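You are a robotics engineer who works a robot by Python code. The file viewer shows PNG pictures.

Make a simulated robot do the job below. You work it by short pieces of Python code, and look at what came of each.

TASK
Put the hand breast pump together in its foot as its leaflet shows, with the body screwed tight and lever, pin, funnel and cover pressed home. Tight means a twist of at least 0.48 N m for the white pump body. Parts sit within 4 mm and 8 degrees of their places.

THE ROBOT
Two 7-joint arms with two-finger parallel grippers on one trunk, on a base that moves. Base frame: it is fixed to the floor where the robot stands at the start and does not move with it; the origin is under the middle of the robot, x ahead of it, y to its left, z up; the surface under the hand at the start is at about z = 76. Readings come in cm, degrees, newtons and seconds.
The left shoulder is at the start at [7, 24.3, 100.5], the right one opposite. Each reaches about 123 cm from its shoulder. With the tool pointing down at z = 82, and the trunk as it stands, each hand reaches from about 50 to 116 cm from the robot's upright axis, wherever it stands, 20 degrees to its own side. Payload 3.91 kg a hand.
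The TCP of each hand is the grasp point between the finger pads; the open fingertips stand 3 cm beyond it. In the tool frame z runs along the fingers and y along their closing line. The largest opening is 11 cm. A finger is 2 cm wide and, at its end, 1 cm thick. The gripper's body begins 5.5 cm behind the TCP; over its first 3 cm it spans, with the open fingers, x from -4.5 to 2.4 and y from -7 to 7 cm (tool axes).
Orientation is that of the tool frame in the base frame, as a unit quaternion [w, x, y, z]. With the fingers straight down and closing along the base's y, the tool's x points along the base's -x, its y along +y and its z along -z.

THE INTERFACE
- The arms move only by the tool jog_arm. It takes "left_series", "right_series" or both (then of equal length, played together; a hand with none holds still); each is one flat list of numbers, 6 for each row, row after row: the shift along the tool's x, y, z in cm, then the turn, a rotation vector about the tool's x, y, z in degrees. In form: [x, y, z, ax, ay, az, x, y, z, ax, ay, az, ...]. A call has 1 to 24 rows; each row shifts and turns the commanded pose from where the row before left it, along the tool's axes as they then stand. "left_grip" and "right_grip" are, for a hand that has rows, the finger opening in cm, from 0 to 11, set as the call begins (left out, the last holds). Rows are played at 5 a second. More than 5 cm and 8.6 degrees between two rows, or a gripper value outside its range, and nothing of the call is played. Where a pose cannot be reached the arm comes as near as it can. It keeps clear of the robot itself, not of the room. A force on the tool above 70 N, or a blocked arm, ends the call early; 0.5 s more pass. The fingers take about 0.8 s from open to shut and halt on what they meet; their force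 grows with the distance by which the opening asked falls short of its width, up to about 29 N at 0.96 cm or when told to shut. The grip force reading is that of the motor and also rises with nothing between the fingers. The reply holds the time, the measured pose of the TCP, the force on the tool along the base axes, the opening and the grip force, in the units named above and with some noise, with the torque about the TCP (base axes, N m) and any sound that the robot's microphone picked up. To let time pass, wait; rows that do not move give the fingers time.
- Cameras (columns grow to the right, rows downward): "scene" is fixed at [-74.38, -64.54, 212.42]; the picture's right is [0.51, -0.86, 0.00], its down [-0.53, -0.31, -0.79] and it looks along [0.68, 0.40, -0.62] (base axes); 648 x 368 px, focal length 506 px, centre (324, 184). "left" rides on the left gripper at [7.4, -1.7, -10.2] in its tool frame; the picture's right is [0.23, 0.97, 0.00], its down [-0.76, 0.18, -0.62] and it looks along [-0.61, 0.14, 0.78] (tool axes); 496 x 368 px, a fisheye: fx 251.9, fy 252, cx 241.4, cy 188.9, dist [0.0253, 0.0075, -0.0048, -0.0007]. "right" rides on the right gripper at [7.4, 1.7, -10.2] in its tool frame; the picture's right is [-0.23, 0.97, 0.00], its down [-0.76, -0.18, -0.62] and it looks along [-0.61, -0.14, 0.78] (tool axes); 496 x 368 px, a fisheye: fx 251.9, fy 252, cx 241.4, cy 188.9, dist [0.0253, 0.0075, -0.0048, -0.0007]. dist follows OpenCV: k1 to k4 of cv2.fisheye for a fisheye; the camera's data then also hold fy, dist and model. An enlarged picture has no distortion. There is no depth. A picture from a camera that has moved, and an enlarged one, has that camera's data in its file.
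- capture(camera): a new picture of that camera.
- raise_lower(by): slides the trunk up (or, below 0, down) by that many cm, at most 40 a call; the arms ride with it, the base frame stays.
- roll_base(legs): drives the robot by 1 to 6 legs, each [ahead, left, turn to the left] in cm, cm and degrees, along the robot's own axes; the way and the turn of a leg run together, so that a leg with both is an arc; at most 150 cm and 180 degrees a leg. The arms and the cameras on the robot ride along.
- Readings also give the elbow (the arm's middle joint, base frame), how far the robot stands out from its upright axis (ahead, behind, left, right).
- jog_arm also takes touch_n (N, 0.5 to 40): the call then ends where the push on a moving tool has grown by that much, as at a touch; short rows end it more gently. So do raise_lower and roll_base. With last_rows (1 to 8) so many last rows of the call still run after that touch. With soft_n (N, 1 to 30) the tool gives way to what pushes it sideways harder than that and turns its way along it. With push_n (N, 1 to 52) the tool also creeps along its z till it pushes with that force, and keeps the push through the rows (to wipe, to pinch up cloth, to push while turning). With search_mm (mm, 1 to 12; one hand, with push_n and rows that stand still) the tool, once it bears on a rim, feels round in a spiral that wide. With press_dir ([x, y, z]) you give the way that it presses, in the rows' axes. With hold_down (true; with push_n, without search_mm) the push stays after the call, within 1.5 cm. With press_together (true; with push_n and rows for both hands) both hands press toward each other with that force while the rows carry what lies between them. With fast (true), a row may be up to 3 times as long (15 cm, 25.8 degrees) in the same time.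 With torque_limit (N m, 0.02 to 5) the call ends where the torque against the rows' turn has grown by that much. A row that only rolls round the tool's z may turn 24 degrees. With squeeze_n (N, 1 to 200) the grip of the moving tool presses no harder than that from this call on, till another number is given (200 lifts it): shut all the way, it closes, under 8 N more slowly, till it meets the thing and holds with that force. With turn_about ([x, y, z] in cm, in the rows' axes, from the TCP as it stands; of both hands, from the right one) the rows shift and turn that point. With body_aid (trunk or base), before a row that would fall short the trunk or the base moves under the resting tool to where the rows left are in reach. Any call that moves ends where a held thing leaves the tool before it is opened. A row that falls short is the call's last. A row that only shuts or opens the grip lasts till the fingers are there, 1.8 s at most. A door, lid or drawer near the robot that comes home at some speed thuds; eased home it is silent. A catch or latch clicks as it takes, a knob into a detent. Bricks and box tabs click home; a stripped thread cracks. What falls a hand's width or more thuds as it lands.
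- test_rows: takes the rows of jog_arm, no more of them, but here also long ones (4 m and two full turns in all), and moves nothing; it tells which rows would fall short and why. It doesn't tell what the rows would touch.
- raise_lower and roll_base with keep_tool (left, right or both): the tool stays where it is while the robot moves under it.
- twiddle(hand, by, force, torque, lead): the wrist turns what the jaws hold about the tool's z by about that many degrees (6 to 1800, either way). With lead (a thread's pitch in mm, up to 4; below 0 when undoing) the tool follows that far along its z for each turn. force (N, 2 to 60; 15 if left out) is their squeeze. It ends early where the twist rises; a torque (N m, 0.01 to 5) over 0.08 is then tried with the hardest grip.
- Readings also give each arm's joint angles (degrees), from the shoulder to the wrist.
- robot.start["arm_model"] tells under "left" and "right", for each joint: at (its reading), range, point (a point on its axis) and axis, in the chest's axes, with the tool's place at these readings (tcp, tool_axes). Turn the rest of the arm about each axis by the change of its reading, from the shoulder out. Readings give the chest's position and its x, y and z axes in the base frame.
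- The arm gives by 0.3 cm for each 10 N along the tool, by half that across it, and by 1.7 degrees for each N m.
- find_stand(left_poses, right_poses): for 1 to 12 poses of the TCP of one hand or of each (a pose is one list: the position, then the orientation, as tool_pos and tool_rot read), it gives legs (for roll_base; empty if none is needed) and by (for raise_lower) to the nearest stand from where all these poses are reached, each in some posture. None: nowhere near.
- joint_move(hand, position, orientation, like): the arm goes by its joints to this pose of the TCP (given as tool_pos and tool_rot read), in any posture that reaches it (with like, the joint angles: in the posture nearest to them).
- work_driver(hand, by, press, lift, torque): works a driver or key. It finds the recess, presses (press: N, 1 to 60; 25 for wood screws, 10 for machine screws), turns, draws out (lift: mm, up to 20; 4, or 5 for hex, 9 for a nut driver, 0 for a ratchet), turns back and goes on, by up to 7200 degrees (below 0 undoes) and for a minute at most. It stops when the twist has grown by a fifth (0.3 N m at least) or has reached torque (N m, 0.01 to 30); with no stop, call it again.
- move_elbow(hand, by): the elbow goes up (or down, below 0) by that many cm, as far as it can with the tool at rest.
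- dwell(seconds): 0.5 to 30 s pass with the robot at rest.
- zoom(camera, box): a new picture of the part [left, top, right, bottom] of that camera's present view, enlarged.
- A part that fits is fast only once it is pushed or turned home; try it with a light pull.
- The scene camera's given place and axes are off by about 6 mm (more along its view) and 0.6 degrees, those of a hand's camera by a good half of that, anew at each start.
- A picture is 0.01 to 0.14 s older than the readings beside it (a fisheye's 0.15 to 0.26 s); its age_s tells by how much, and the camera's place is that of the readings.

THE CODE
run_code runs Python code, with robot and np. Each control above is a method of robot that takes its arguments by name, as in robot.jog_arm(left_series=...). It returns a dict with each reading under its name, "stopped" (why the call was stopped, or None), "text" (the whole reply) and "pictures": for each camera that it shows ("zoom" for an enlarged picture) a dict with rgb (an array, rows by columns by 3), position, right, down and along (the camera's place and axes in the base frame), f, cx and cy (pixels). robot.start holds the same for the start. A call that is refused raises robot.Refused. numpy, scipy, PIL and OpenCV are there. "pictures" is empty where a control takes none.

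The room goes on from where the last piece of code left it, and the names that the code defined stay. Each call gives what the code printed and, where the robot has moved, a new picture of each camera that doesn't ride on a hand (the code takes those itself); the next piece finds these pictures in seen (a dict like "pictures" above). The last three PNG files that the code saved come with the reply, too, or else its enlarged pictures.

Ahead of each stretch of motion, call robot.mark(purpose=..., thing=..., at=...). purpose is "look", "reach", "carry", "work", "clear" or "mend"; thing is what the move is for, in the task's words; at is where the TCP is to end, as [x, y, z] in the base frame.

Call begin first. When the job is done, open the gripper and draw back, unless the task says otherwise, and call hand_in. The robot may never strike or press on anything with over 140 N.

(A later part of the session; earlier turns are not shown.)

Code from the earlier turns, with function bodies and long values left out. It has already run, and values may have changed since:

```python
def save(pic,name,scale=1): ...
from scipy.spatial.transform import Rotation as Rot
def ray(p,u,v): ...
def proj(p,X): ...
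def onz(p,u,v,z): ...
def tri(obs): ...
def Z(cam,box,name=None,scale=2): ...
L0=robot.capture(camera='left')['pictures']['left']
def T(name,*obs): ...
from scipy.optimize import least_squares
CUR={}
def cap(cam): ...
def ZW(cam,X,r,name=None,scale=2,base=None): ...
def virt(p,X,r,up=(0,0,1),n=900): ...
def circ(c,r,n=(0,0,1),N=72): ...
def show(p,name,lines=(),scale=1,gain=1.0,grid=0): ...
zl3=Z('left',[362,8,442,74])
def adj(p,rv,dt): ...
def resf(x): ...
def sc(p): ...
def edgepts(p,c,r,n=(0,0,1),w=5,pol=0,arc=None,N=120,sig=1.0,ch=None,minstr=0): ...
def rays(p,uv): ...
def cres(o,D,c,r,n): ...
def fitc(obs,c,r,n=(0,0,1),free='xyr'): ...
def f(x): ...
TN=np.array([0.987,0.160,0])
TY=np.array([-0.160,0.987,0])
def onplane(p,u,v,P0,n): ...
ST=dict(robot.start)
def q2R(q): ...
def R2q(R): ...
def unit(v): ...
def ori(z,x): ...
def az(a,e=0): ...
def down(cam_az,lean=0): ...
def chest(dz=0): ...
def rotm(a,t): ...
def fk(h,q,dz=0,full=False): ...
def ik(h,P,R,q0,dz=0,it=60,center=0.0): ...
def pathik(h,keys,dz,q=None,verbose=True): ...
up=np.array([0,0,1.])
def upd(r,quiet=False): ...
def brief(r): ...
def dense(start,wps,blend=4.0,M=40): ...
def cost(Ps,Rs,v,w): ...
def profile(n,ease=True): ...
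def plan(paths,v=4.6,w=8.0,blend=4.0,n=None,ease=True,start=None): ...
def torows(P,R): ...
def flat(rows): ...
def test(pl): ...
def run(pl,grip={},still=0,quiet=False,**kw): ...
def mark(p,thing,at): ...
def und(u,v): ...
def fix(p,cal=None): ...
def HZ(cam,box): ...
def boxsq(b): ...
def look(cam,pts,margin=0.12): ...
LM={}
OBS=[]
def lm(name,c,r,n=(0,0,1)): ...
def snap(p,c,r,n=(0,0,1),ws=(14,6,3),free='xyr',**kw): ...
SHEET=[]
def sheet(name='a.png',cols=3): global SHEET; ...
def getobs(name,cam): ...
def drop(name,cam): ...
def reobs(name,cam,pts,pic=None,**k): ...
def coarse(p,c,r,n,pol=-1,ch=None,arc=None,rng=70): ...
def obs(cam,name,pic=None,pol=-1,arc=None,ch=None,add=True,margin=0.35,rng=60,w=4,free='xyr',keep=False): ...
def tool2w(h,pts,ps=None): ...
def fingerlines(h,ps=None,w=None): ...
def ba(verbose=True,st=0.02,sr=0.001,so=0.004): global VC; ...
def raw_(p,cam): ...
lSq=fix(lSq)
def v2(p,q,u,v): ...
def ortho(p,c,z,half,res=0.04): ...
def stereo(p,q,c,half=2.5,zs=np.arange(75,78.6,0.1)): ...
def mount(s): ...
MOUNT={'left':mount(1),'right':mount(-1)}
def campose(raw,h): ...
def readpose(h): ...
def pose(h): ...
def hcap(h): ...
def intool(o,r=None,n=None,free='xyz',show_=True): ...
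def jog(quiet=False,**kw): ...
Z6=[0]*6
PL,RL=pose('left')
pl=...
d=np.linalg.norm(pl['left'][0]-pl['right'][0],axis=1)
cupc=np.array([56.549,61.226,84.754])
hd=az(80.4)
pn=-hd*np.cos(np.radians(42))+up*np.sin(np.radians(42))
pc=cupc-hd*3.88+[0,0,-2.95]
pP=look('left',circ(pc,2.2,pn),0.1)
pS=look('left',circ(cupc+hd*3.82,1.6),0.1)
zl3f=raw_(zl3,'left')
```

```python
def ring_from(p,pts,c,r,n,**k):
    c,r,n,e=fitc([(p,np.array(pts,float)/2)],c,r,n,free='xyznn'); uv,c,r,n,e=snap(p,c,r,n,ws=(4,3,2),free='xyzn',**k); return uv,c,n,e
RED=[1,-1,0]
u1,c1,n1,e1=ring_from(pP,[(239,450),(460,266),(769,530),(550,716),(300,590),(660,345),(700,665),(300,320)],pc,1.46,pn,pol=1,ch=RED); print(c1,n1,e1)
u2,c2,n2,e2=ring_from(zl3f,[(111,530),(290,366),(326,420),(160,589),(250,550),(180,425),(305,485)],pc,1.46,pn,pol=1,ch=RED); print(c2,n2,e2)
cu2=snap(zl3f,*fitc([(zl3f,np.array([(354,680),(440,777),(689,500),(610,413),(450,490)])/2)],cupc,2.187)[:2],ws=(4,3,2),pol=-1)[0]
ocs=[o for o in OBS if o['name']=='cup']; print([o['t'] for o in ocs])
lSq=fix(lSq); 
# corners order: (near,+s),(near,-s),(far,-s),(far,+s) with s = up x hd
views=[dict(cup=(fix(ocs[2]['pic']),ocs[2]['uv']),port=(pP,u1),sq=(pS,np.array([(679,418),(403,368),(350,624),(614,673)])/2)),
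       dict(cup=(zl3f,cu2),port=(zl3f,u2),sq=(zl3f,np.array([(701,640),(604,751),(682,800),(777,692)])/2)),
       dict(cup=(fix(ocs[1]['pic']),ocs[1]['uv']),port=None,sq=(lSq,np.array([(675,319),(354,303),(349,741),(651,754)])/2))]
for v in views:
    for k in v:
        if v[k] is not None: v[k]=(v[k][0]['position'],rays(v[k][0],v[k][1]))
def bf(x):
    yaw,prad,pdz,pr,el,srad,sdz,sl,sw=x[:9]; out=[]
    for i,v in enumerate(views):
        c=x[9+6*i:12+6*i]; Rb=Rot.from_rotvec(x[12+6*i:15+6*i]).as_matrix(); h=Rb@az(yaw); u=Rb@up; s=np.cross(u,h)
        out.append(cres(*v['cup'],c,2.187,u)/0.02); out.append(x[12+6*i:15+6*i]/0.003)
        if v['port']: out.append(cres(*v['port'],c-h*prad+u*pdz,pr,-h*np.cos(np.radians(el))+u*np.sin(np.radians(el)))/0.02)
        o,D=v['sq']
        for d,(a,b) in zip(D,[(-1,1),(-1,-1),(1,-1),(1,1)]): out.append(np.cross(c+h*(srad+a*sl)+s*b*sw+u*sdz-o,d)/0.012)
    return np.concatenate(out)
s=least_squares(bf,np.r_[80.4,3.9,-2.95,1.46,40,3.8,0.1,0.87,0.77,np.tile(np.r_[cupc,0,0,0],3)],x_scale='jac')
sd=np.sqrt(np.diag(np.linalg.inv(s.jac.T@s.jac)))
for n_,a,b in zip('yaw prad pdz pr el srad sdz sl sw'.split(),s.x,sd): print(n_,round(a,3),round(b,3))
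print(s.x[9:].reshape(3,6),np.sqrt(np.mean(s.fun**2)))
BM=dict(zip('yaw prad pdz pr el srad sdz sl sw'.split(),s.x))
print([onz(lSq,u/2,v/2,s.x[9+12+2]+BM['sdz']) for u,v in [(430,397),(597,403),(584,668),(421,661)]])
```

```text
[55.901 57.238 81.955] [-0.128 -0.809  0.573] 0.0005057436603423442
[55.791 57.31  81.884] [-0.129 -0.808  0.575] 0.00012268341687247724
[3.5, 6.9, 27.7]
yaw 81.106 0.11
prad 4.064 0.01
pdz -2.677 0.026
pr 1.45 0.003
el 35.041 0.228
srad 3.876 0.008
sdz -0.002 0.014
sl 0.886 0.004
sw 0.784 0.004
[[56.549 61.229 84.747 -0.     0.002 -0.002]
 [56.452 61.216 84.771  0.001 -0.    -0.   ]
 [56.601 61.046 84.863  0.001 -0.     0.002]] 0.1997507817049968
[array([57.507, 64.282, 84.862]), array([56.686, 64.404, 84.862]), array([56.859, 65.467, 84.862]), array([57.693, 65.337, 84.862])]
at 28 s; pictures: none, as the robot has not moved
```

```python
PR0=pose('right')[0]
dzR=[0.5,0.5,0.5,0.4,0.3,0.2,0.15,0.1,0.1]; 
rowsR=[[-0.04*(i<2),0.025*(i<2),d,0,0,0] for i,d in enumerate(dzR)]
dzL=[0.6,1.0,1.0,1.0,1.0,1.0,0.8,0.5,0.2]
rowsL=[[-0.04*(i<2),0.085*(i<2),d,0,0,-0.35*(i<2)] for i,d in enumerate(dzL)]
mark('carry','yellow valve',[65,-18.4,89.1])
r=jog(left_series=rowsL,right_series=rowsR,touch_n=2.5)
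print(pose('right')[0]-PR0)
P,R=pose('right')
lm('valveH',tool2w('right',[0,0,2.62])[0],1.864); v=intool(obs('right','valveH',ch=[1,1,-1],arc=[(-150,-30),(30,150)],add=False,rng=20))
b=intool(obs('right','ring',ch=[1,0,0],arc=[(190,350)],rng=30)); c=intool(obs('left','cup'))
sheet()
sB=sc(Z('scene',[390,195,420,225])); show(sB,'c.png',scale=1.5,gain=1.4,grid=100)
```

```text
t 31.0 stopped: None
  left [56.47, 61.34, 86.0] z [ 0.003 -0.003 -1.   ] x [-0.158 -0.987  0.003] open 7.26 gf 0.1 F [-1.7, -0.1, -0.2] T [-0.02, -0.03, -0.01] q [57.2, 89.6, -74.3, 114.0, 82.6, -74.0, 106.1] elb [10.8, 78.37, 119.66]
  right [64.91, -18.4, 89.24] z [-0.003 -0.003 -1.   ] x [-0.765  0.645  0.001] open 3.59 gf 8.3 F [0.3, -0.2, -0.1] T [-0.03, 0.01, -0.02] q [63.8, 49.4, -72.9, 119.7, 73.7, -95.4, 107.1] elb [41.45, -63.32, 105.08]
  text: left joints allow a turn about the tool's z of: [270.0, -60.0] | right joints allow a turn about the tool's z of: [70.0, -280.0]
[-0.007 -0.019 -2.659]
valveH       r c [ 64.845 -18.448  86.537] r 1.914 e 0.0064 n 64 d [-0.052  0.028  0.   ]
valveH in tool [0.264 0.029 2.27 ] n [ 0.001 -0.007 -1.   ] r 1.864 e 0.0050 | world [ 64.716 -18.283  86.887] [0. 0. 1.]
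ring         r c [ 64.828 -18.339  78.814] r 3.013 e 0.0040 n 46 d [-0.093 -0.026  0.   ]
ring in tool [ 0.106  0.106 10.437] n [ 0.001 -0.007 -1.   ] r 3.024 e 0.0035 | world [ 64.848 -18.364  78.72 ] [0. 0. 1.]
cup          l c [56.522 61.028 84.753] r 2.146 e 0.0021 n 50 d [-0.009 -0.15   0.   ]
cup in tool [0.018 0.007 1.356] n [ 0.005 -0.001 -1.   ] r 2.187 e 0.0022 | world [56.515 61.172 84.544] [0. 0. 1.]
at 31 s; pictures: scene, a.png, c.png
```

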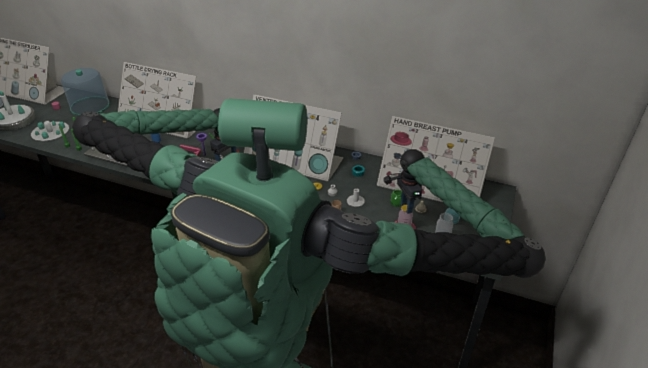

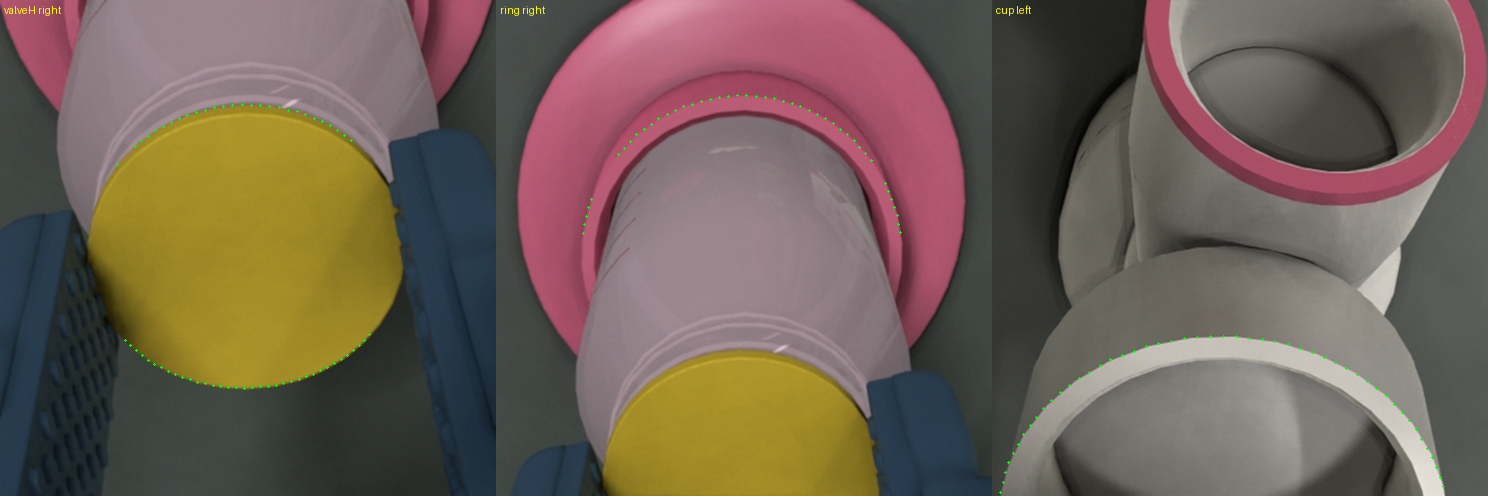

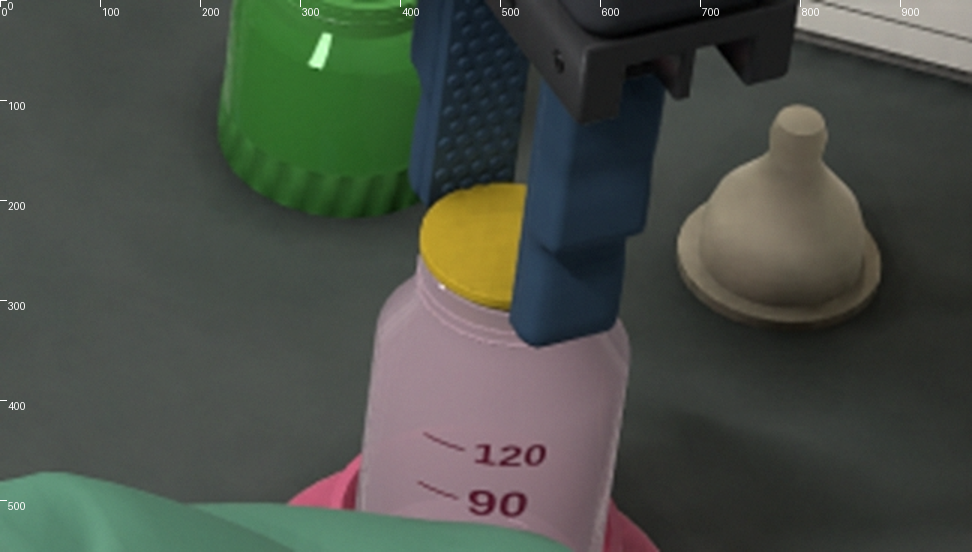

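```python
mark('clear','yellow valve (right hand); left hand grips the white pump body',pose('right')[0])
r=jog(left_series=[[0,0,0.3,0,0,0],Z6,Z6,Z6],right_series=[Z6]*4,left_grip=2.5,right_grip=7.6)
pose('left'); pose('right')
lm('valveF',tool2w('right',[0,0,2.8])[0],1.864); 
p=look('right',circ(LM['valveF']['c'],1.864),0.35)
v=intool(obs('right','valveF',pic=p,ch=[1,1,-1],arc=[(-20,200)],rng=20),free='xyz')
b=intool(obs('right','ring',ch=[1,0,0],arc=[(190,350)],rng=30))
lm('cupH',tool2w('left',[0,0,1.05])[0],2.187); c=intool(obs('left','cupH',add=False,arc=[(-150,-30),(30,150)]))
sheet()
sB=sc(Z('scene',[390,195,420,225])); show(sB,'c.png',scale=1.5,gain=1.4,grid=100)
```

```text
t 31.9 stopped: None
  left [56.56, 61.22, 85.75] z [ 0.005 -0.003 -1.   ] x [-0.159 -0.987  0.002] open 4.33 gf 28.7 F [0.9, 1.2, 2.3] T [0.04, -0.04, 0.03] q [56.9, 89.6, -74.4, 114.0, 82.2, -73.5, 106.4] elb [10.8, 78.06, 119.6]
  right [64.95, -18.41, 89.26] z [-0.008 -0.004 -1.   ] x [-0.766  0.643  0.004] open 7.6 gf 0.0 F [0.1, -0.2, -0.3] T [-0.04, 0.0, 0.01] q [63.9, 49.3, -72.9, 119.6, 73.8, -95.5, 107.0] elb [41.5, -62.8, 104.85]
  text: left joints allow a turn about the tool's z of: [270.0, -60.0] | right joints allow a turn about the tool's z of: [70.0, -280.0]
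valveF       r c [ 64.941 -18.527  86.379] r 1.869 e 0.0026 n 75 d [ 0.006 -0.046  0.   ]
valveF in tool [-0.012 -0.027  2.763] n [ 0.001 -0.008 -1.   ] r 1.864 e 0.0026 | world [ 64.927 -18.509  86.417] [0. 0. 1.]
ring         r c [ 64.96  -18.393  78.814] r 3.027 e 0.0039 n 47 d [ 0.039 -0.08   0.   ]
ring in tool [ 0.036  0.143 10.358] n [ 0.001 -0.008 -1.   ] r 3.024 e 0.0038 | world [ 64.958 -18.39   78.82 ] [0. 0. 1.]
cupH         l c [56.659 61.185 84.527] r 2.206 e 0.0016 n 72 d [0.044 0.1   0.   ]
cupH in tool [-0.041 -0.04   0.958] n [ 0.001 -0.004 -1.   ] r 2.187 e 0.0016 | world [56.661 61.119 84.619] [0. 0. 1.]
at 32 s; pictures: scene, a.png, c.png
```

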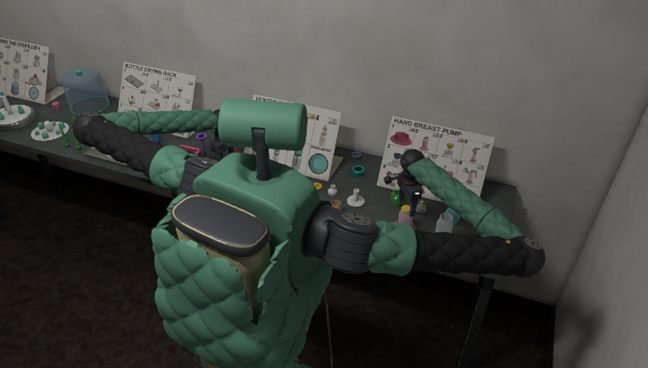

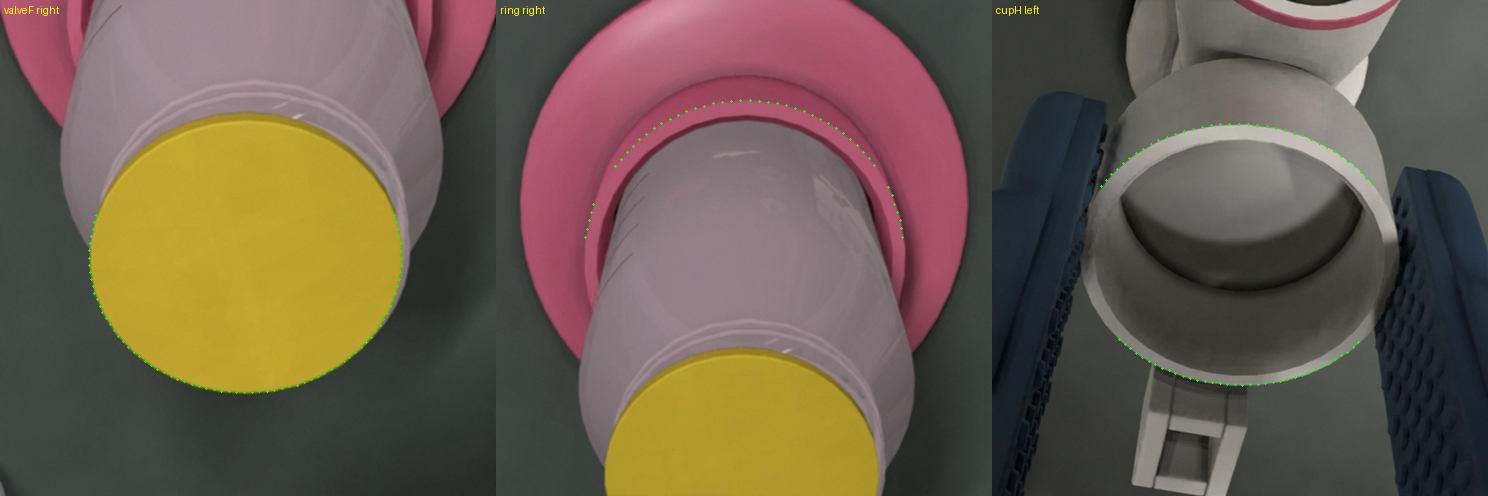

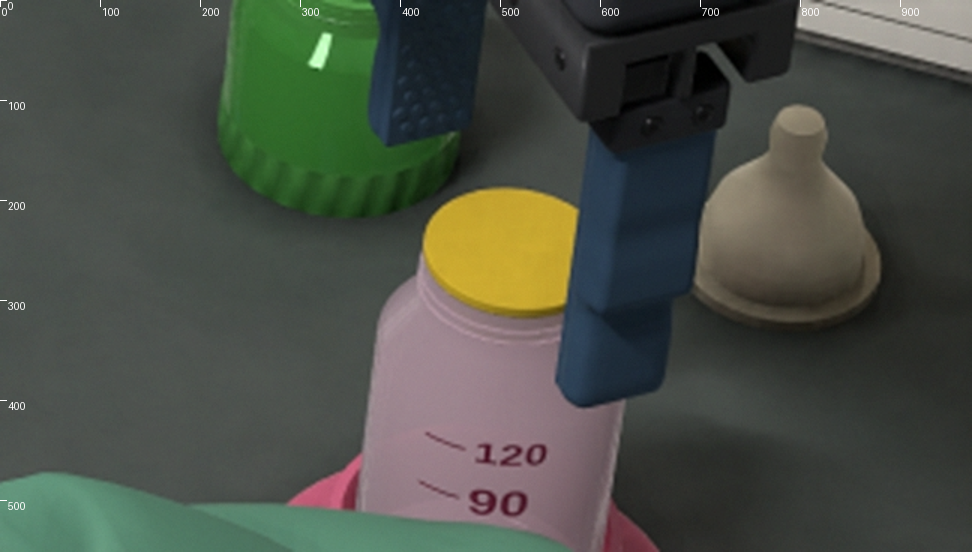

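```python
def boxpts(x,y,z,s=1.0):
    g=[np.linspace(a,b,max(2,int(np.ceil((b-a)/s))+1)) for a,b in (x,y,z)]
    X=np.stack(np.meshgrid(*g,indexing='ij'),-1).reshape(-1,3)
    m=np.zeros(len(X),bool)
    for k,(a,b) in enumerate((x,y,z)): m|=(X[:,k]==a)|(X[:,k]==b)
    return X[m]
def sph(c,r,n=60):
    i=np.arange(n)+.5; ph=np.arccos(1-2*i/n); th=np.pi*(1+5**.5)*i
    return np.array(c)+r*np.c_[np.cos(th)*np.sin(ph),np.sin(th)*np.sin(ph),np.cos(ph)]
def handpts(h,w):
    w=w/2; o,M=MOUNT[h]; D={}
    D['finger']=np.vstack([boxpts((-1,1),sorted((s*w,s*(w+1.05))),(0.5,3),0.7) for s in (-1,1)]+[boxpts((-1.2,1.2),sorted((s*w,s*(w+1.7))),(-5.5,0.5)) for s in (-1,1)])
    D['body']=np.vstack([boxpts((-4.5,2.4),(-7,7),(-8.5,-5.5),1.3),boxpts((-4.5,3),(-6,6),(-12.5,-8.5),1.5)])
    D['wrist']=np.vstack([sph([0,0,-14.5],4),sph([0,0,-19],4.5)])
    cam=o+boxpts((-1.5,1.5),(-1.5,1.5),(-2.8,0.3))@M.T
    D['cam']=np.vstack([cam]+[sph(o+(np.array([3,0,-15])-o)*t,1.3,14) for t in (0.35,0.6,0.85)])
    return D
TZ=76.25; F=np.array([64.95,-18.38,0])
CYL={'clear':(65.8,-33.0,3.1,89.2),'tealcap':(80.1,-32.2,2.9,81),'teat':(78,-20.3,2.3,80.2),'green':(77.2,-9.9,2.7,82.2),'pin':(58,-4.8,1,80.2),'pinbase':(57.8,-4.8,3,77),
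'glass':(59.8,8.6,2,83.5),'wtube':(69.65,5.09,1.1,82.2),'wdisc':(69.65,5.09,3.7,76.7),'wsmall':(69.4,15.95,2,80),'ydisc':(69,23.6,2.3,78.5),'teal':(87.3,13.1,2.6,78.6),'cover':(56.6,18.65,3.9,78.7),
'funnel':(64.9,38.1,3.6,82.5),'blue':(55,50,3.5,84),'purple':(62.1,79.5,2.25,88),'orange':(47.9,77.7,2.3,83.2),'spider':(76.6,82.4,4.5,81),'red':(71.3,68.6,1.4,78.2),'ocap':(50,92.5,1.5,80.5),'bluecup':(66,108,2.6,83),'post':(47,104,2,90),
'bottle':(F[0],F[1],2.6,86.45),'footring':(F[0],F[1],3.05,78.8),'flange':(F[0],F[1],4.6,76.5)}
EXTRA={}
def seg(X,a,b):
    a,b=np.array(a,float),np.array(b,float); t=np.clip((X-a)@(b-a)/((b-a)@(b-a)),0,1); return np.linalg.norm(X-a-t[:,None]*(b-a),axis=1)
def board(X,o,u,v):
    X=X-o; a=np.clip(X@u/(u@u),0,1); b=np.clip(X@v/(v@v),0,1); return np.linalg.norm(X-a[:,None]*u-b[:,None]*v,axis=1)-0.4
LEAF={'midleaf':(np.array([75.1,21.5,76.6]),TY*42,TN*15.6+up*26),'pumpleaf':(np.array([83.3,2.2,76.6]),-TY*42,TN*16.9+up*25.2),'rackleaf':(np.array([70.5,97,76.6]),TY*42,TN*16+up*26)}
def clear(X,skip=()):
    d={}
    tn=(X[:,:2]-[43.5,46.5])@TN[:2]
    d['table']=np.hypot(np.maximum(X[:,2]-TZ,0),np.maximum(-tn,0)).min()
    d['wall']=(-((X[:,:2]-[102.6,19.0])@TN[:2])).min()
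    for k,(x,y,r,z) in CYL.items(): d[k]=np.hypot(np.maximum(np.hypot(X[:,0]-x,X[:,1]-y)-r,0),np.maximum(X[:,2]-z,0)).min()
    for k,v in LEAF.items(): d[k]=board(X,*v).min()
    for k,(a,b,r) in EXTRA.items(): d[k]=(seg(X,a,b)-r).min()
    return {k:v for k,v in d.items() if k not in skip}
def check(pl,w,held={},skip=(),lim=3.0,elb=True):
    res={}; W={}
    for h,(P,R) in pl.items():
        D=handpts(h,w[h]); q=np.array(ST[h+'_joint angles']); W[h]=[]
        if h in held: D['held']=held[h]
        for i in range(len(P)):
            parts={k:P[i]+v@R[i].T for k,v in D.items()}
            if elb:
                q,ep,er,pts=ik(h,P[i]-[0.9,0.15,-0.6],R[i],q,0,it=10,center=0.02); wr=P[i]-19*R[i][:,2]
                parts['arm']=np.vstack([sph(wr+(pts[3]-wr)*t,4.5+2.3*t,30) for t in np.linspace(0.1,1,9)])
            W[h].append(np.vstack(list(parts.values())))
            for k,X in parts.items():
                for o,d in clear(X,skip).items():
                    if d<res.get((h,k,o),(lim,))[0]: res[(h,k,o)]=(round(float(d),1),i)
        if elb: print(h,'end q',np.round(q),'elbow',np.round(pts[3]),'err',round(ep,2))
    for k,v in sorted(res.items(),key=lambda x:x[1]): print('  ',k,v)
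    from scipy.spatial import cKDTree
    if len(W)==1:
        h=next(iter(W)); o='left' if h=='right' else 'right'; P,R=pose(o); wr=P-19*R[:,2]; el=np.array(ST[o+'_elbow'])
        X=np.vstack([P+v@R.T for v in handpts(o,ST[o+'_opening']).values()]+[sph(wr+(el-wr)*t,4.5+2.3*t,30) for t in np.linspace(0.1,1,9)]); W[o]=[X]*len(W[h])
    dd=[cKDTree(a).query(b)[0].min() for a,b in zip(W['left'],W['right'])]; print('   hand-hand min',round(min(dd),1),'at row',int(np.argmin(dd)))
HA=35; RH=ori(az(HA,-10),up); PH=F+[0,0,81.7]-RH[:,2]*1.0
PR,RR=pose('right')
wpsR=[(PR+[-1.5,-1,4],RR,3),(PH-RH[:,2]*9+[0,0,2.0],RH,5),(PH-RH[:,2]*4,RH)]
pl=plan({'right':wpsR}); check(pl,{'right':7.6}); test(pl)
z=Z('left',[0,0,200,120]); show(z,'a.png',scale=1.5,gain=1.5)
print(onz(L0,590/2,-15/2,78))
```

```text
right end q [-13.  29.  -7. 129.  50. -31. 159.] elbow [ -0. -50.  74.] err 0.0
   ('right', 'body', 'clear') (0.4, 12)
   ('right', 'finger', 'bottle') (1.1, 0)
   ('right', 'finger', 'footring') (2.6, 19)
   ('right', 'body', 'table') (2.8, 19)
   hand-hand min 59.8 at row 0
rows 19 test: every row is in reach
[55.56  47.655 78.   ]
at 32 s; pictures: scene, a.png
```

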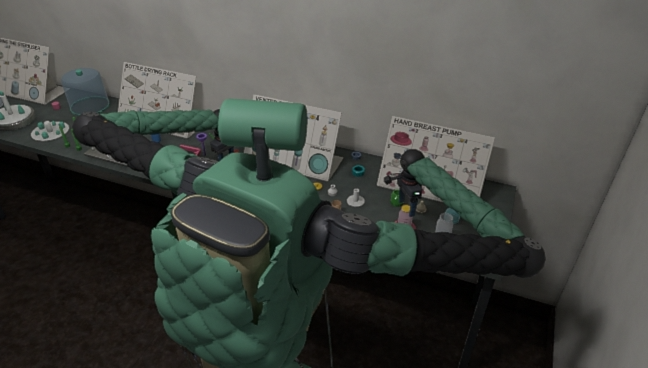

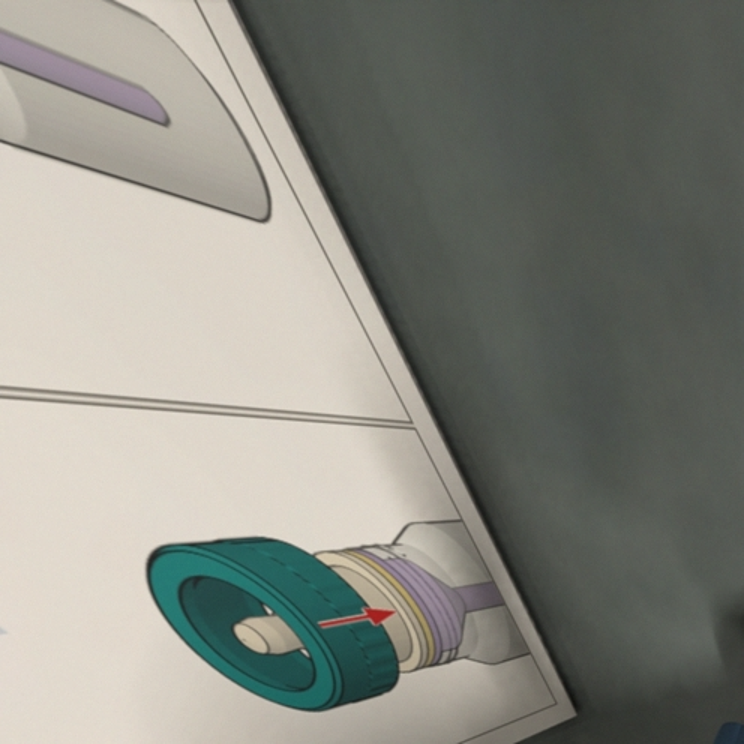

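```python
CYL['blue']=(55.3,48.0,3.3,85)
def slerp(A,B,s): return Rot.from_rotvec(Rot.from_matrix(B@A.T).as_rotvec()*s).as_matrix()@A
HA=33; RH=ori(az(HA,-10),up); PH=F+[0,0,81.7]-RH[:,2]*1.0
wpsR=[(PR+[-2,-0.5,3.5],slerp(RR,RH,0.08),3),([56.0,-20.3,89.5],slerp(RR,RH,0.72),4),(PH-RH[:,2]*8.5+[0,0,0.8],RH,3),(PH-RH[:,2]*3,RH)]
PL,RL=pose('left')
bodypts=np.vstack([circ([0,0,z],r,N=16) for z,r in ((1,2.2),(3,2.2),(7.5,2.3),(9.4,2.3))]+[sph([4.06,0,3.65],1.7,30),sph([-3.9,0,1.8],1.3,30)])
LAZ=255
wpsL=[(PL+[0,0,13],RL,6),([64,-8,100.5],down(LAZ),6),(F+[0,0,98.2],down(LAZ))]
pl=plan({'right':wpsR,'left':wpsL}); check(pl,{'right':7.6,'left':4.3},held={'left':bodypts}); test(pl)
```

```text
right end q [-13.  23.  -4. 129.  48. -35. 156.] elbow [ -1. -45.  71.] err 0.0
left end q [ 84.  11. -87. 102.  85. -93. 165.] elbow [ 60.  31. 115.] err 0.0
   ('left', 'held', 'table') (0.0, 0)
   ('right', 'finger', 'bottle') (1.1, 0)
   ('right', 'finger', 'footring') (2.3, 22)
   ('left', 'held', 'bottle') (2.3, 22)
   ('right', 'body', 'table') (2.7, 22)
   ('right', 'body', 'clear') (2.9, 22)
   hand-hand min 6.0 at row 22
rows 22 test: every row is in reach
at 32 s; pictures: scene
```

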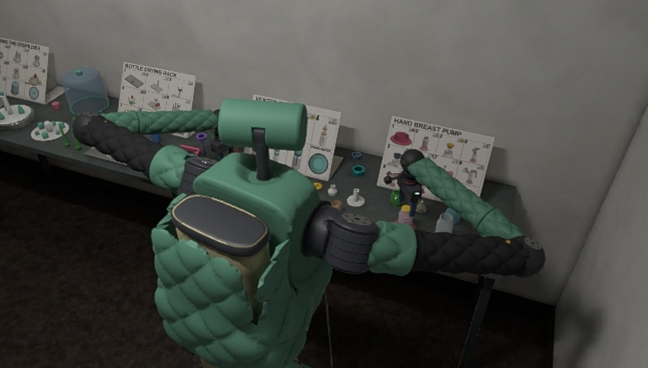

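```python
mark('carry','white pump body (left hand); right hand reaches to hold the bottle',F+[0,0,98.2])
r=run(pl)
pose('left'); pose('right')
save(CUR['left'],'b.png',2); save(CUR['right'],'c.png',2)
```

```text
t 37.8 stopped: None
  left [65.01, -18.08, 98.18] z [ 0.002  0.001 -1.   ] x [-0.255 -0.967 -0.002] open 4.33 gf 29.2 F [-0.3, -0.2, -0.6] T [-0.02, 0.01, 0.01] q [77.3, 11.3, -79.5, 102.4, 78.9, -100.3, 164.0] elb [59.7, 31.41, 109.7]
  right [61.76, -20.46, 82.3] z [ 0.825  0.539 -0.17 ] x [0.146 0.088 0.985] open 7.6 gf 0.0 F [-0.1, 0.1, -0.3] T [-0.03, -0.02, 0.0] q [-12.2, 24.1, -6.1, 128.4, 46.8, -32.8, 158.2] elb [-0.07, -45.95, 71.62]
  text: left joints allow a turn about the tool's z of: [330.0, -10.0] | right joints allow a turn about the tool's z of: [40.0, -360.0]
at 38 s; pictures: scene, b.png, c.png
```

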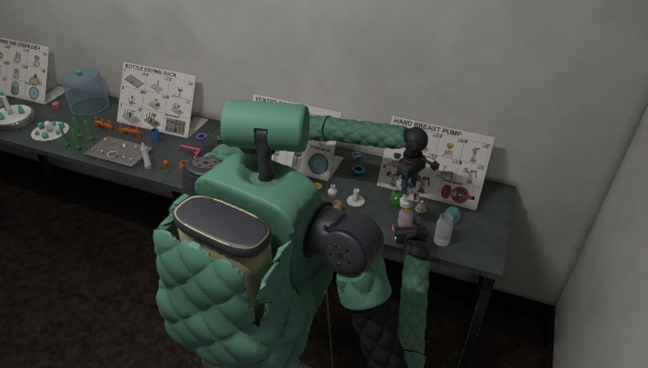

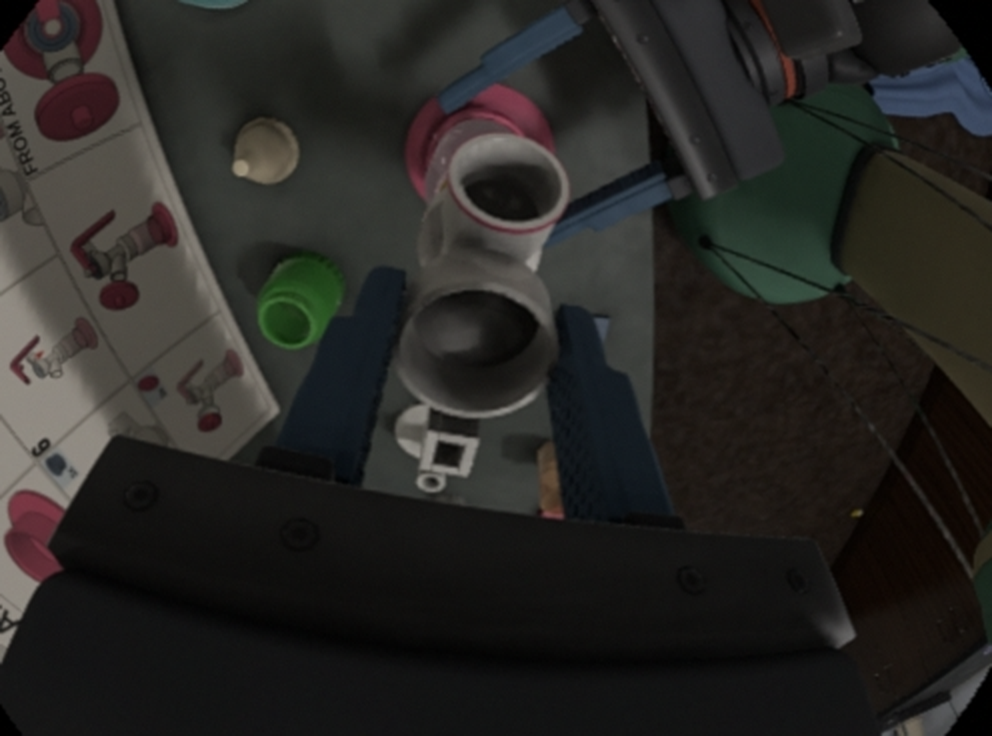

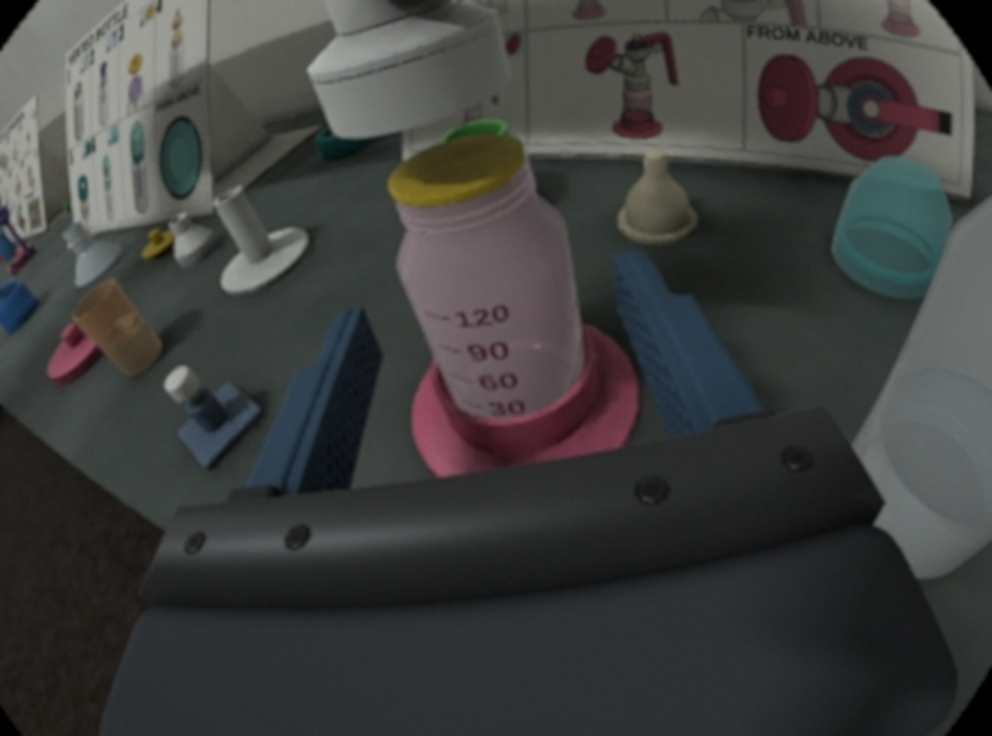

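```python
lm('valveF',[64.93,-18.5,86.41],1.864)
v=intool(obs('right','valveF',ch=[1,1,-1],arc=[(170,10)],rng=40,free='xy'),free='xy')
obs('right','flange',ch=[1,0,0],arc=[(140,215),(-35,40)],rng=30); obs('right','wtube',margin=0.9,arc=[(150,390)],add=False)
obs('left','flange',ch=[1,0,0],arc=[(160,230),(270,345)],rng=30)
sheet(cols=2)
p=look('right',np.r_[circ(F+[0,0,84],2.8),circ(F+[0,0,92],2.8)],0.1); pCol=virt(p,F+[0,0,88],4.5); show(pCol,'b.png',gain=1.5,grid=100)
p=look('right',np.r_[circ([64.9,38.1,76.25],4),circ([64.9,38.1,83],3)],0.1); pFun=virt(p,[64.9,38.1,79.3],5); show(pFun,'c.png',gain=1.7,grid=100)
```

```text
valveF       r c [ 65.025 -18.354  86.41 ] r 1.860 e 0.0039 n 39 d [0.095 0.146 0.   ]
valveF in tool [4.61  0.026 3.07 ] n [ 0.985 -0.006 -0.172] r 1.864 e 0.0021 | world [ 65.017 -18.355  86.41 ] [0. 0. 1.]
flange       r c [ 64.938 -18.376  76.506] r 4.569 e 0.0007 n 46 d [ 0.025 -0.065  0.   ]
wtube        r c [69.581  5.103 82.129] r 1.094 e 0.0002 n 89 d [-0.064  0.014  0.   ]
flange       l c [ 65.203 -18.516  76.506] r 4.584 e 0.0038 n 42 d [ 0.291 -0.205  0.   ]
at 38 s; pictures: a.png, b.png, c.png
```

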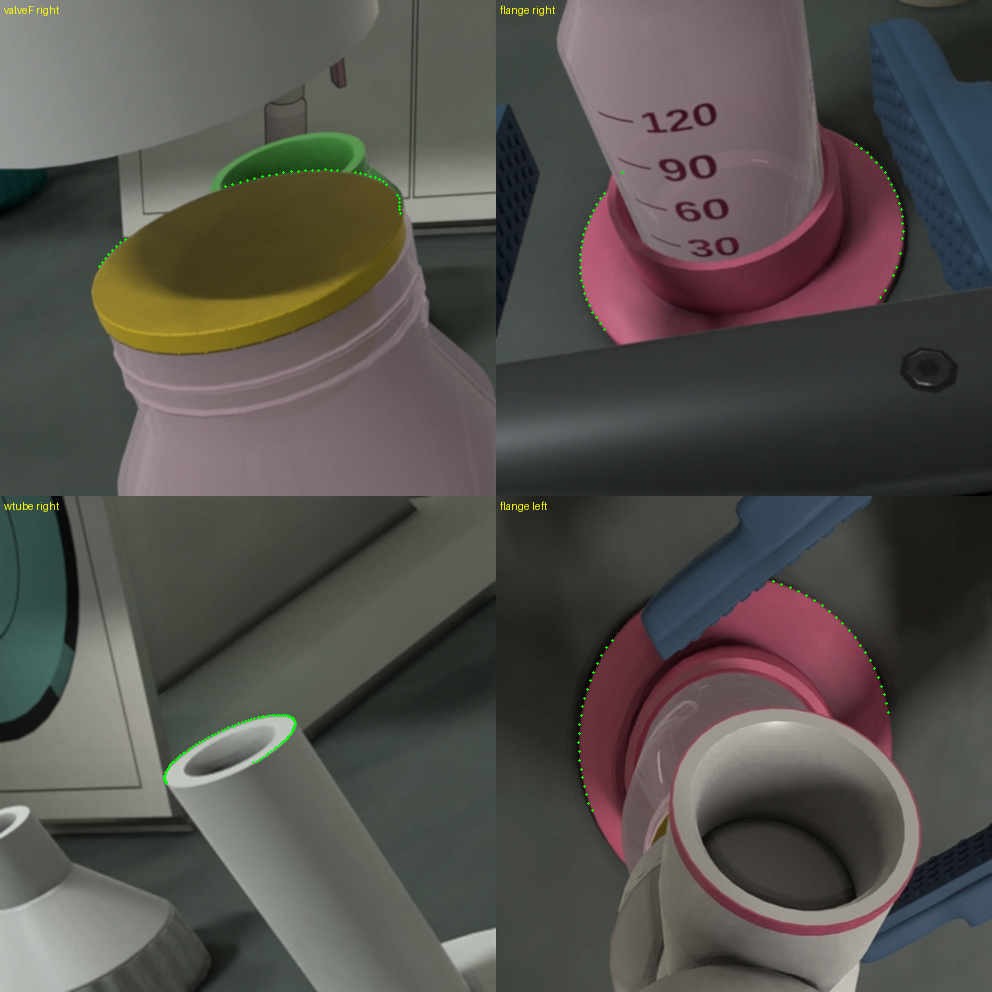

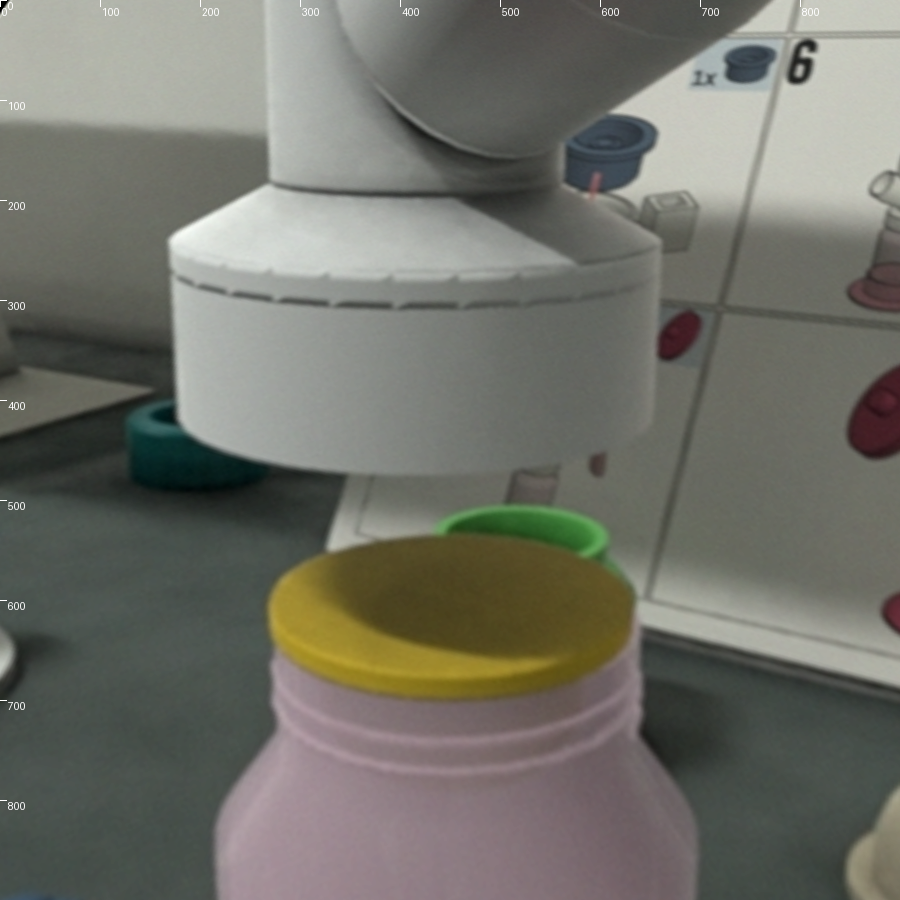

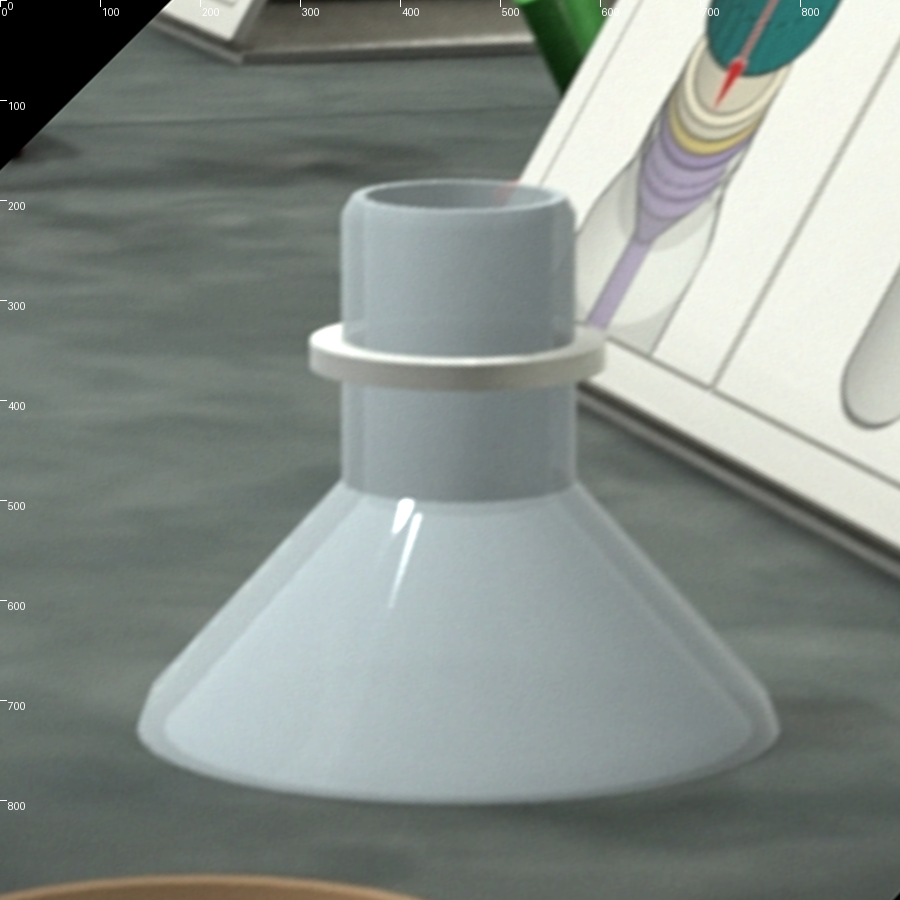

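```python
a=intool(getobs('flange','left')); 
lm('cupH',tool2w('left',[0,0,1.0])[0],2.187); cH=intool(obs('left','cupH',add=False,arc=[(-150,-30),(30,150)],rng=10),free='xyzn'); SHEET.clear()
PL,RL=pose('left'); print(PL,RL[:,2])
# collar in right view
cc,rr,nn,e=fitc([(pCol,np.array([(181,421),(240,456),(330,471),(415,475),(520,468),(600,451),(650,422)]))],[65,-18.1,88.7],2.35,free='xyz'); print('collar',cc,e)
for r_ in (2.3,2.35,2.4):
    print(r_,fitc([(pCol,np.array([(181,421),(240,456),(330,471),(415,475),(520,468),(600,451),(650,422)]))],[65,-18.1,88.7],r_,free='xyz')[0])
print('body axis at collar by left',tool2w('left',[-0.04,-0.03,9.4]))
```

```text
flange in tool [ 0.322 -0.185 21.425] n [-0.003  0.    -1.   ] r 4.563 e 0.0029 | world [ 65.2   -18.548  76.647] [0. 0. 1.]
cupH         l c [ 65.145 -18.188  97.073] r 2.200 e 0.0017 n 53 d [0.048 0.063 0.   ]
cupH in tool [-0.04  -0.04   0.958] n [ 0.001 -0.005 -1.   ] r 2.187 e 0.0012 | world [ 65.146 -18.223  97.115] [ 0.004 -0.005  1.   ]
[ 65.097 -18.254  98.073] [ 0.     0.003 -1.   ]
collar [ 64.935 -17.959  88.396] 0.0009816525898224062
2.3 [ 64.726 -18.144  88.468]
2.35 [ 64.935 -17.959  88.396]
2.4 [ 65.145 -17.774  88.324]
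body axis at collar by left [[ 65.139 -18.194  88.673]]
at 38 s; pictures: 211_zoom.png
```

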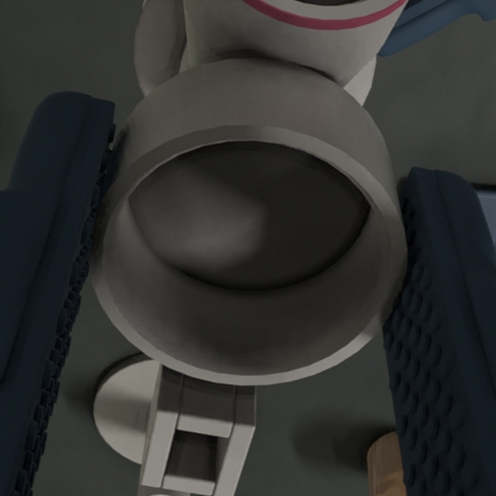

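```python
def wrows(h,dP,n=3,rv=(0,0,0),wts=None):
    """world shift (and world rotvec, deg) as n rows in the tool frame"""
    P,R=pose(h); wts=np.ones(n)/n if wts is None else np.array(wts,float)/np.sum(wts); s=np.r_[0,np.cumsum(wts)]
    return torows([P+np.array(dP)*t for t in s],[Rot.from_rotvec(np.radians(rv)*t).as_matrix()@R for t in s])
mark('reach','pink bottle, to hold it',PH)
r=jog(left_series=wrows('left',[0.1,-0.42,-1.5],3),right_series=[[0,0.03,1.0,0,0,0],[0,0.04,1.2,0,0,0],[0,0.03,0.7,0,0,0]],quiet=True)
pose('right'); v=intool(obs('right','valveF',ch=[1,1,-1],arc=[(20,160)],rng=0,free='xy',add=False),free='xy'); SHEET.clear()
pose('left')
p=look('right',np.r_[circ(F+[0,0,83],2.8),circ(F+[0,0,90],2.8)],0.1); pCol=virt(p,F+[0,0,86.5],4.5); show(pCol,'b.png',gain=1.5,grid=100)
p=look('right',np.r_[circ(F+[0,0,79],3.5),circ(F+[0,0,85],3.5)],0.1); P,R=pose('right'); ax=P+R[:,2]*1.0
show(p,'a.png',[circ([ax[0],ax[1],z],2.6) for z in (80,82,83.5)],scale=2,gain=1.5)
brief(r)
```

```text
valveF       r c [ 64.981 -18.57   86.41 ] r 1.864 e 0.0049 n 35 d [ 0.051 -0.07   0.   ]
valveF in tool [4.669 0.005 0.134] n [ 0.985 -0.005 -0.17 ] r 1.864 e 0.0039 | world [ 64.983 -18.575  86.41 ] [0. 0. 1.]
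t 38.9 stopped: None
  left [65.34, -18.55, 96.64] z [ 0.002  0.004 -1.   ] x [-0.255 -0.967 -0.004] open 4.33 gf 29.2 F [0.0, 0.2, -0.5] T [-0.01, -0.02, -0.02] q [76.5, 10.9, -80.3, 101.6, 77.8, -99.5, 163.6] elb [59.5, 30.92, 108.59]
  right [64.22, -19.07, 81.84] z [ 0.824  0.54  -0.172] x [0.147 0.089 0.985] open 7.6 gf 0.1 F [-0.2, -0.1, 0.1] T [0.02, -0.01, 0.0] q [-9.6, 18.1, -5.0, 125.8, 48.0, -36.7, 152.6] elb [2.09, -40.88, 69.44]
  text: left joints allow a turn about the tool's z of: [330.0, -10.0] | right joints allow a turn about the tool's z of: [40.0, -360.0]
at 39 s; pictures: scene, b.png, a.png
```

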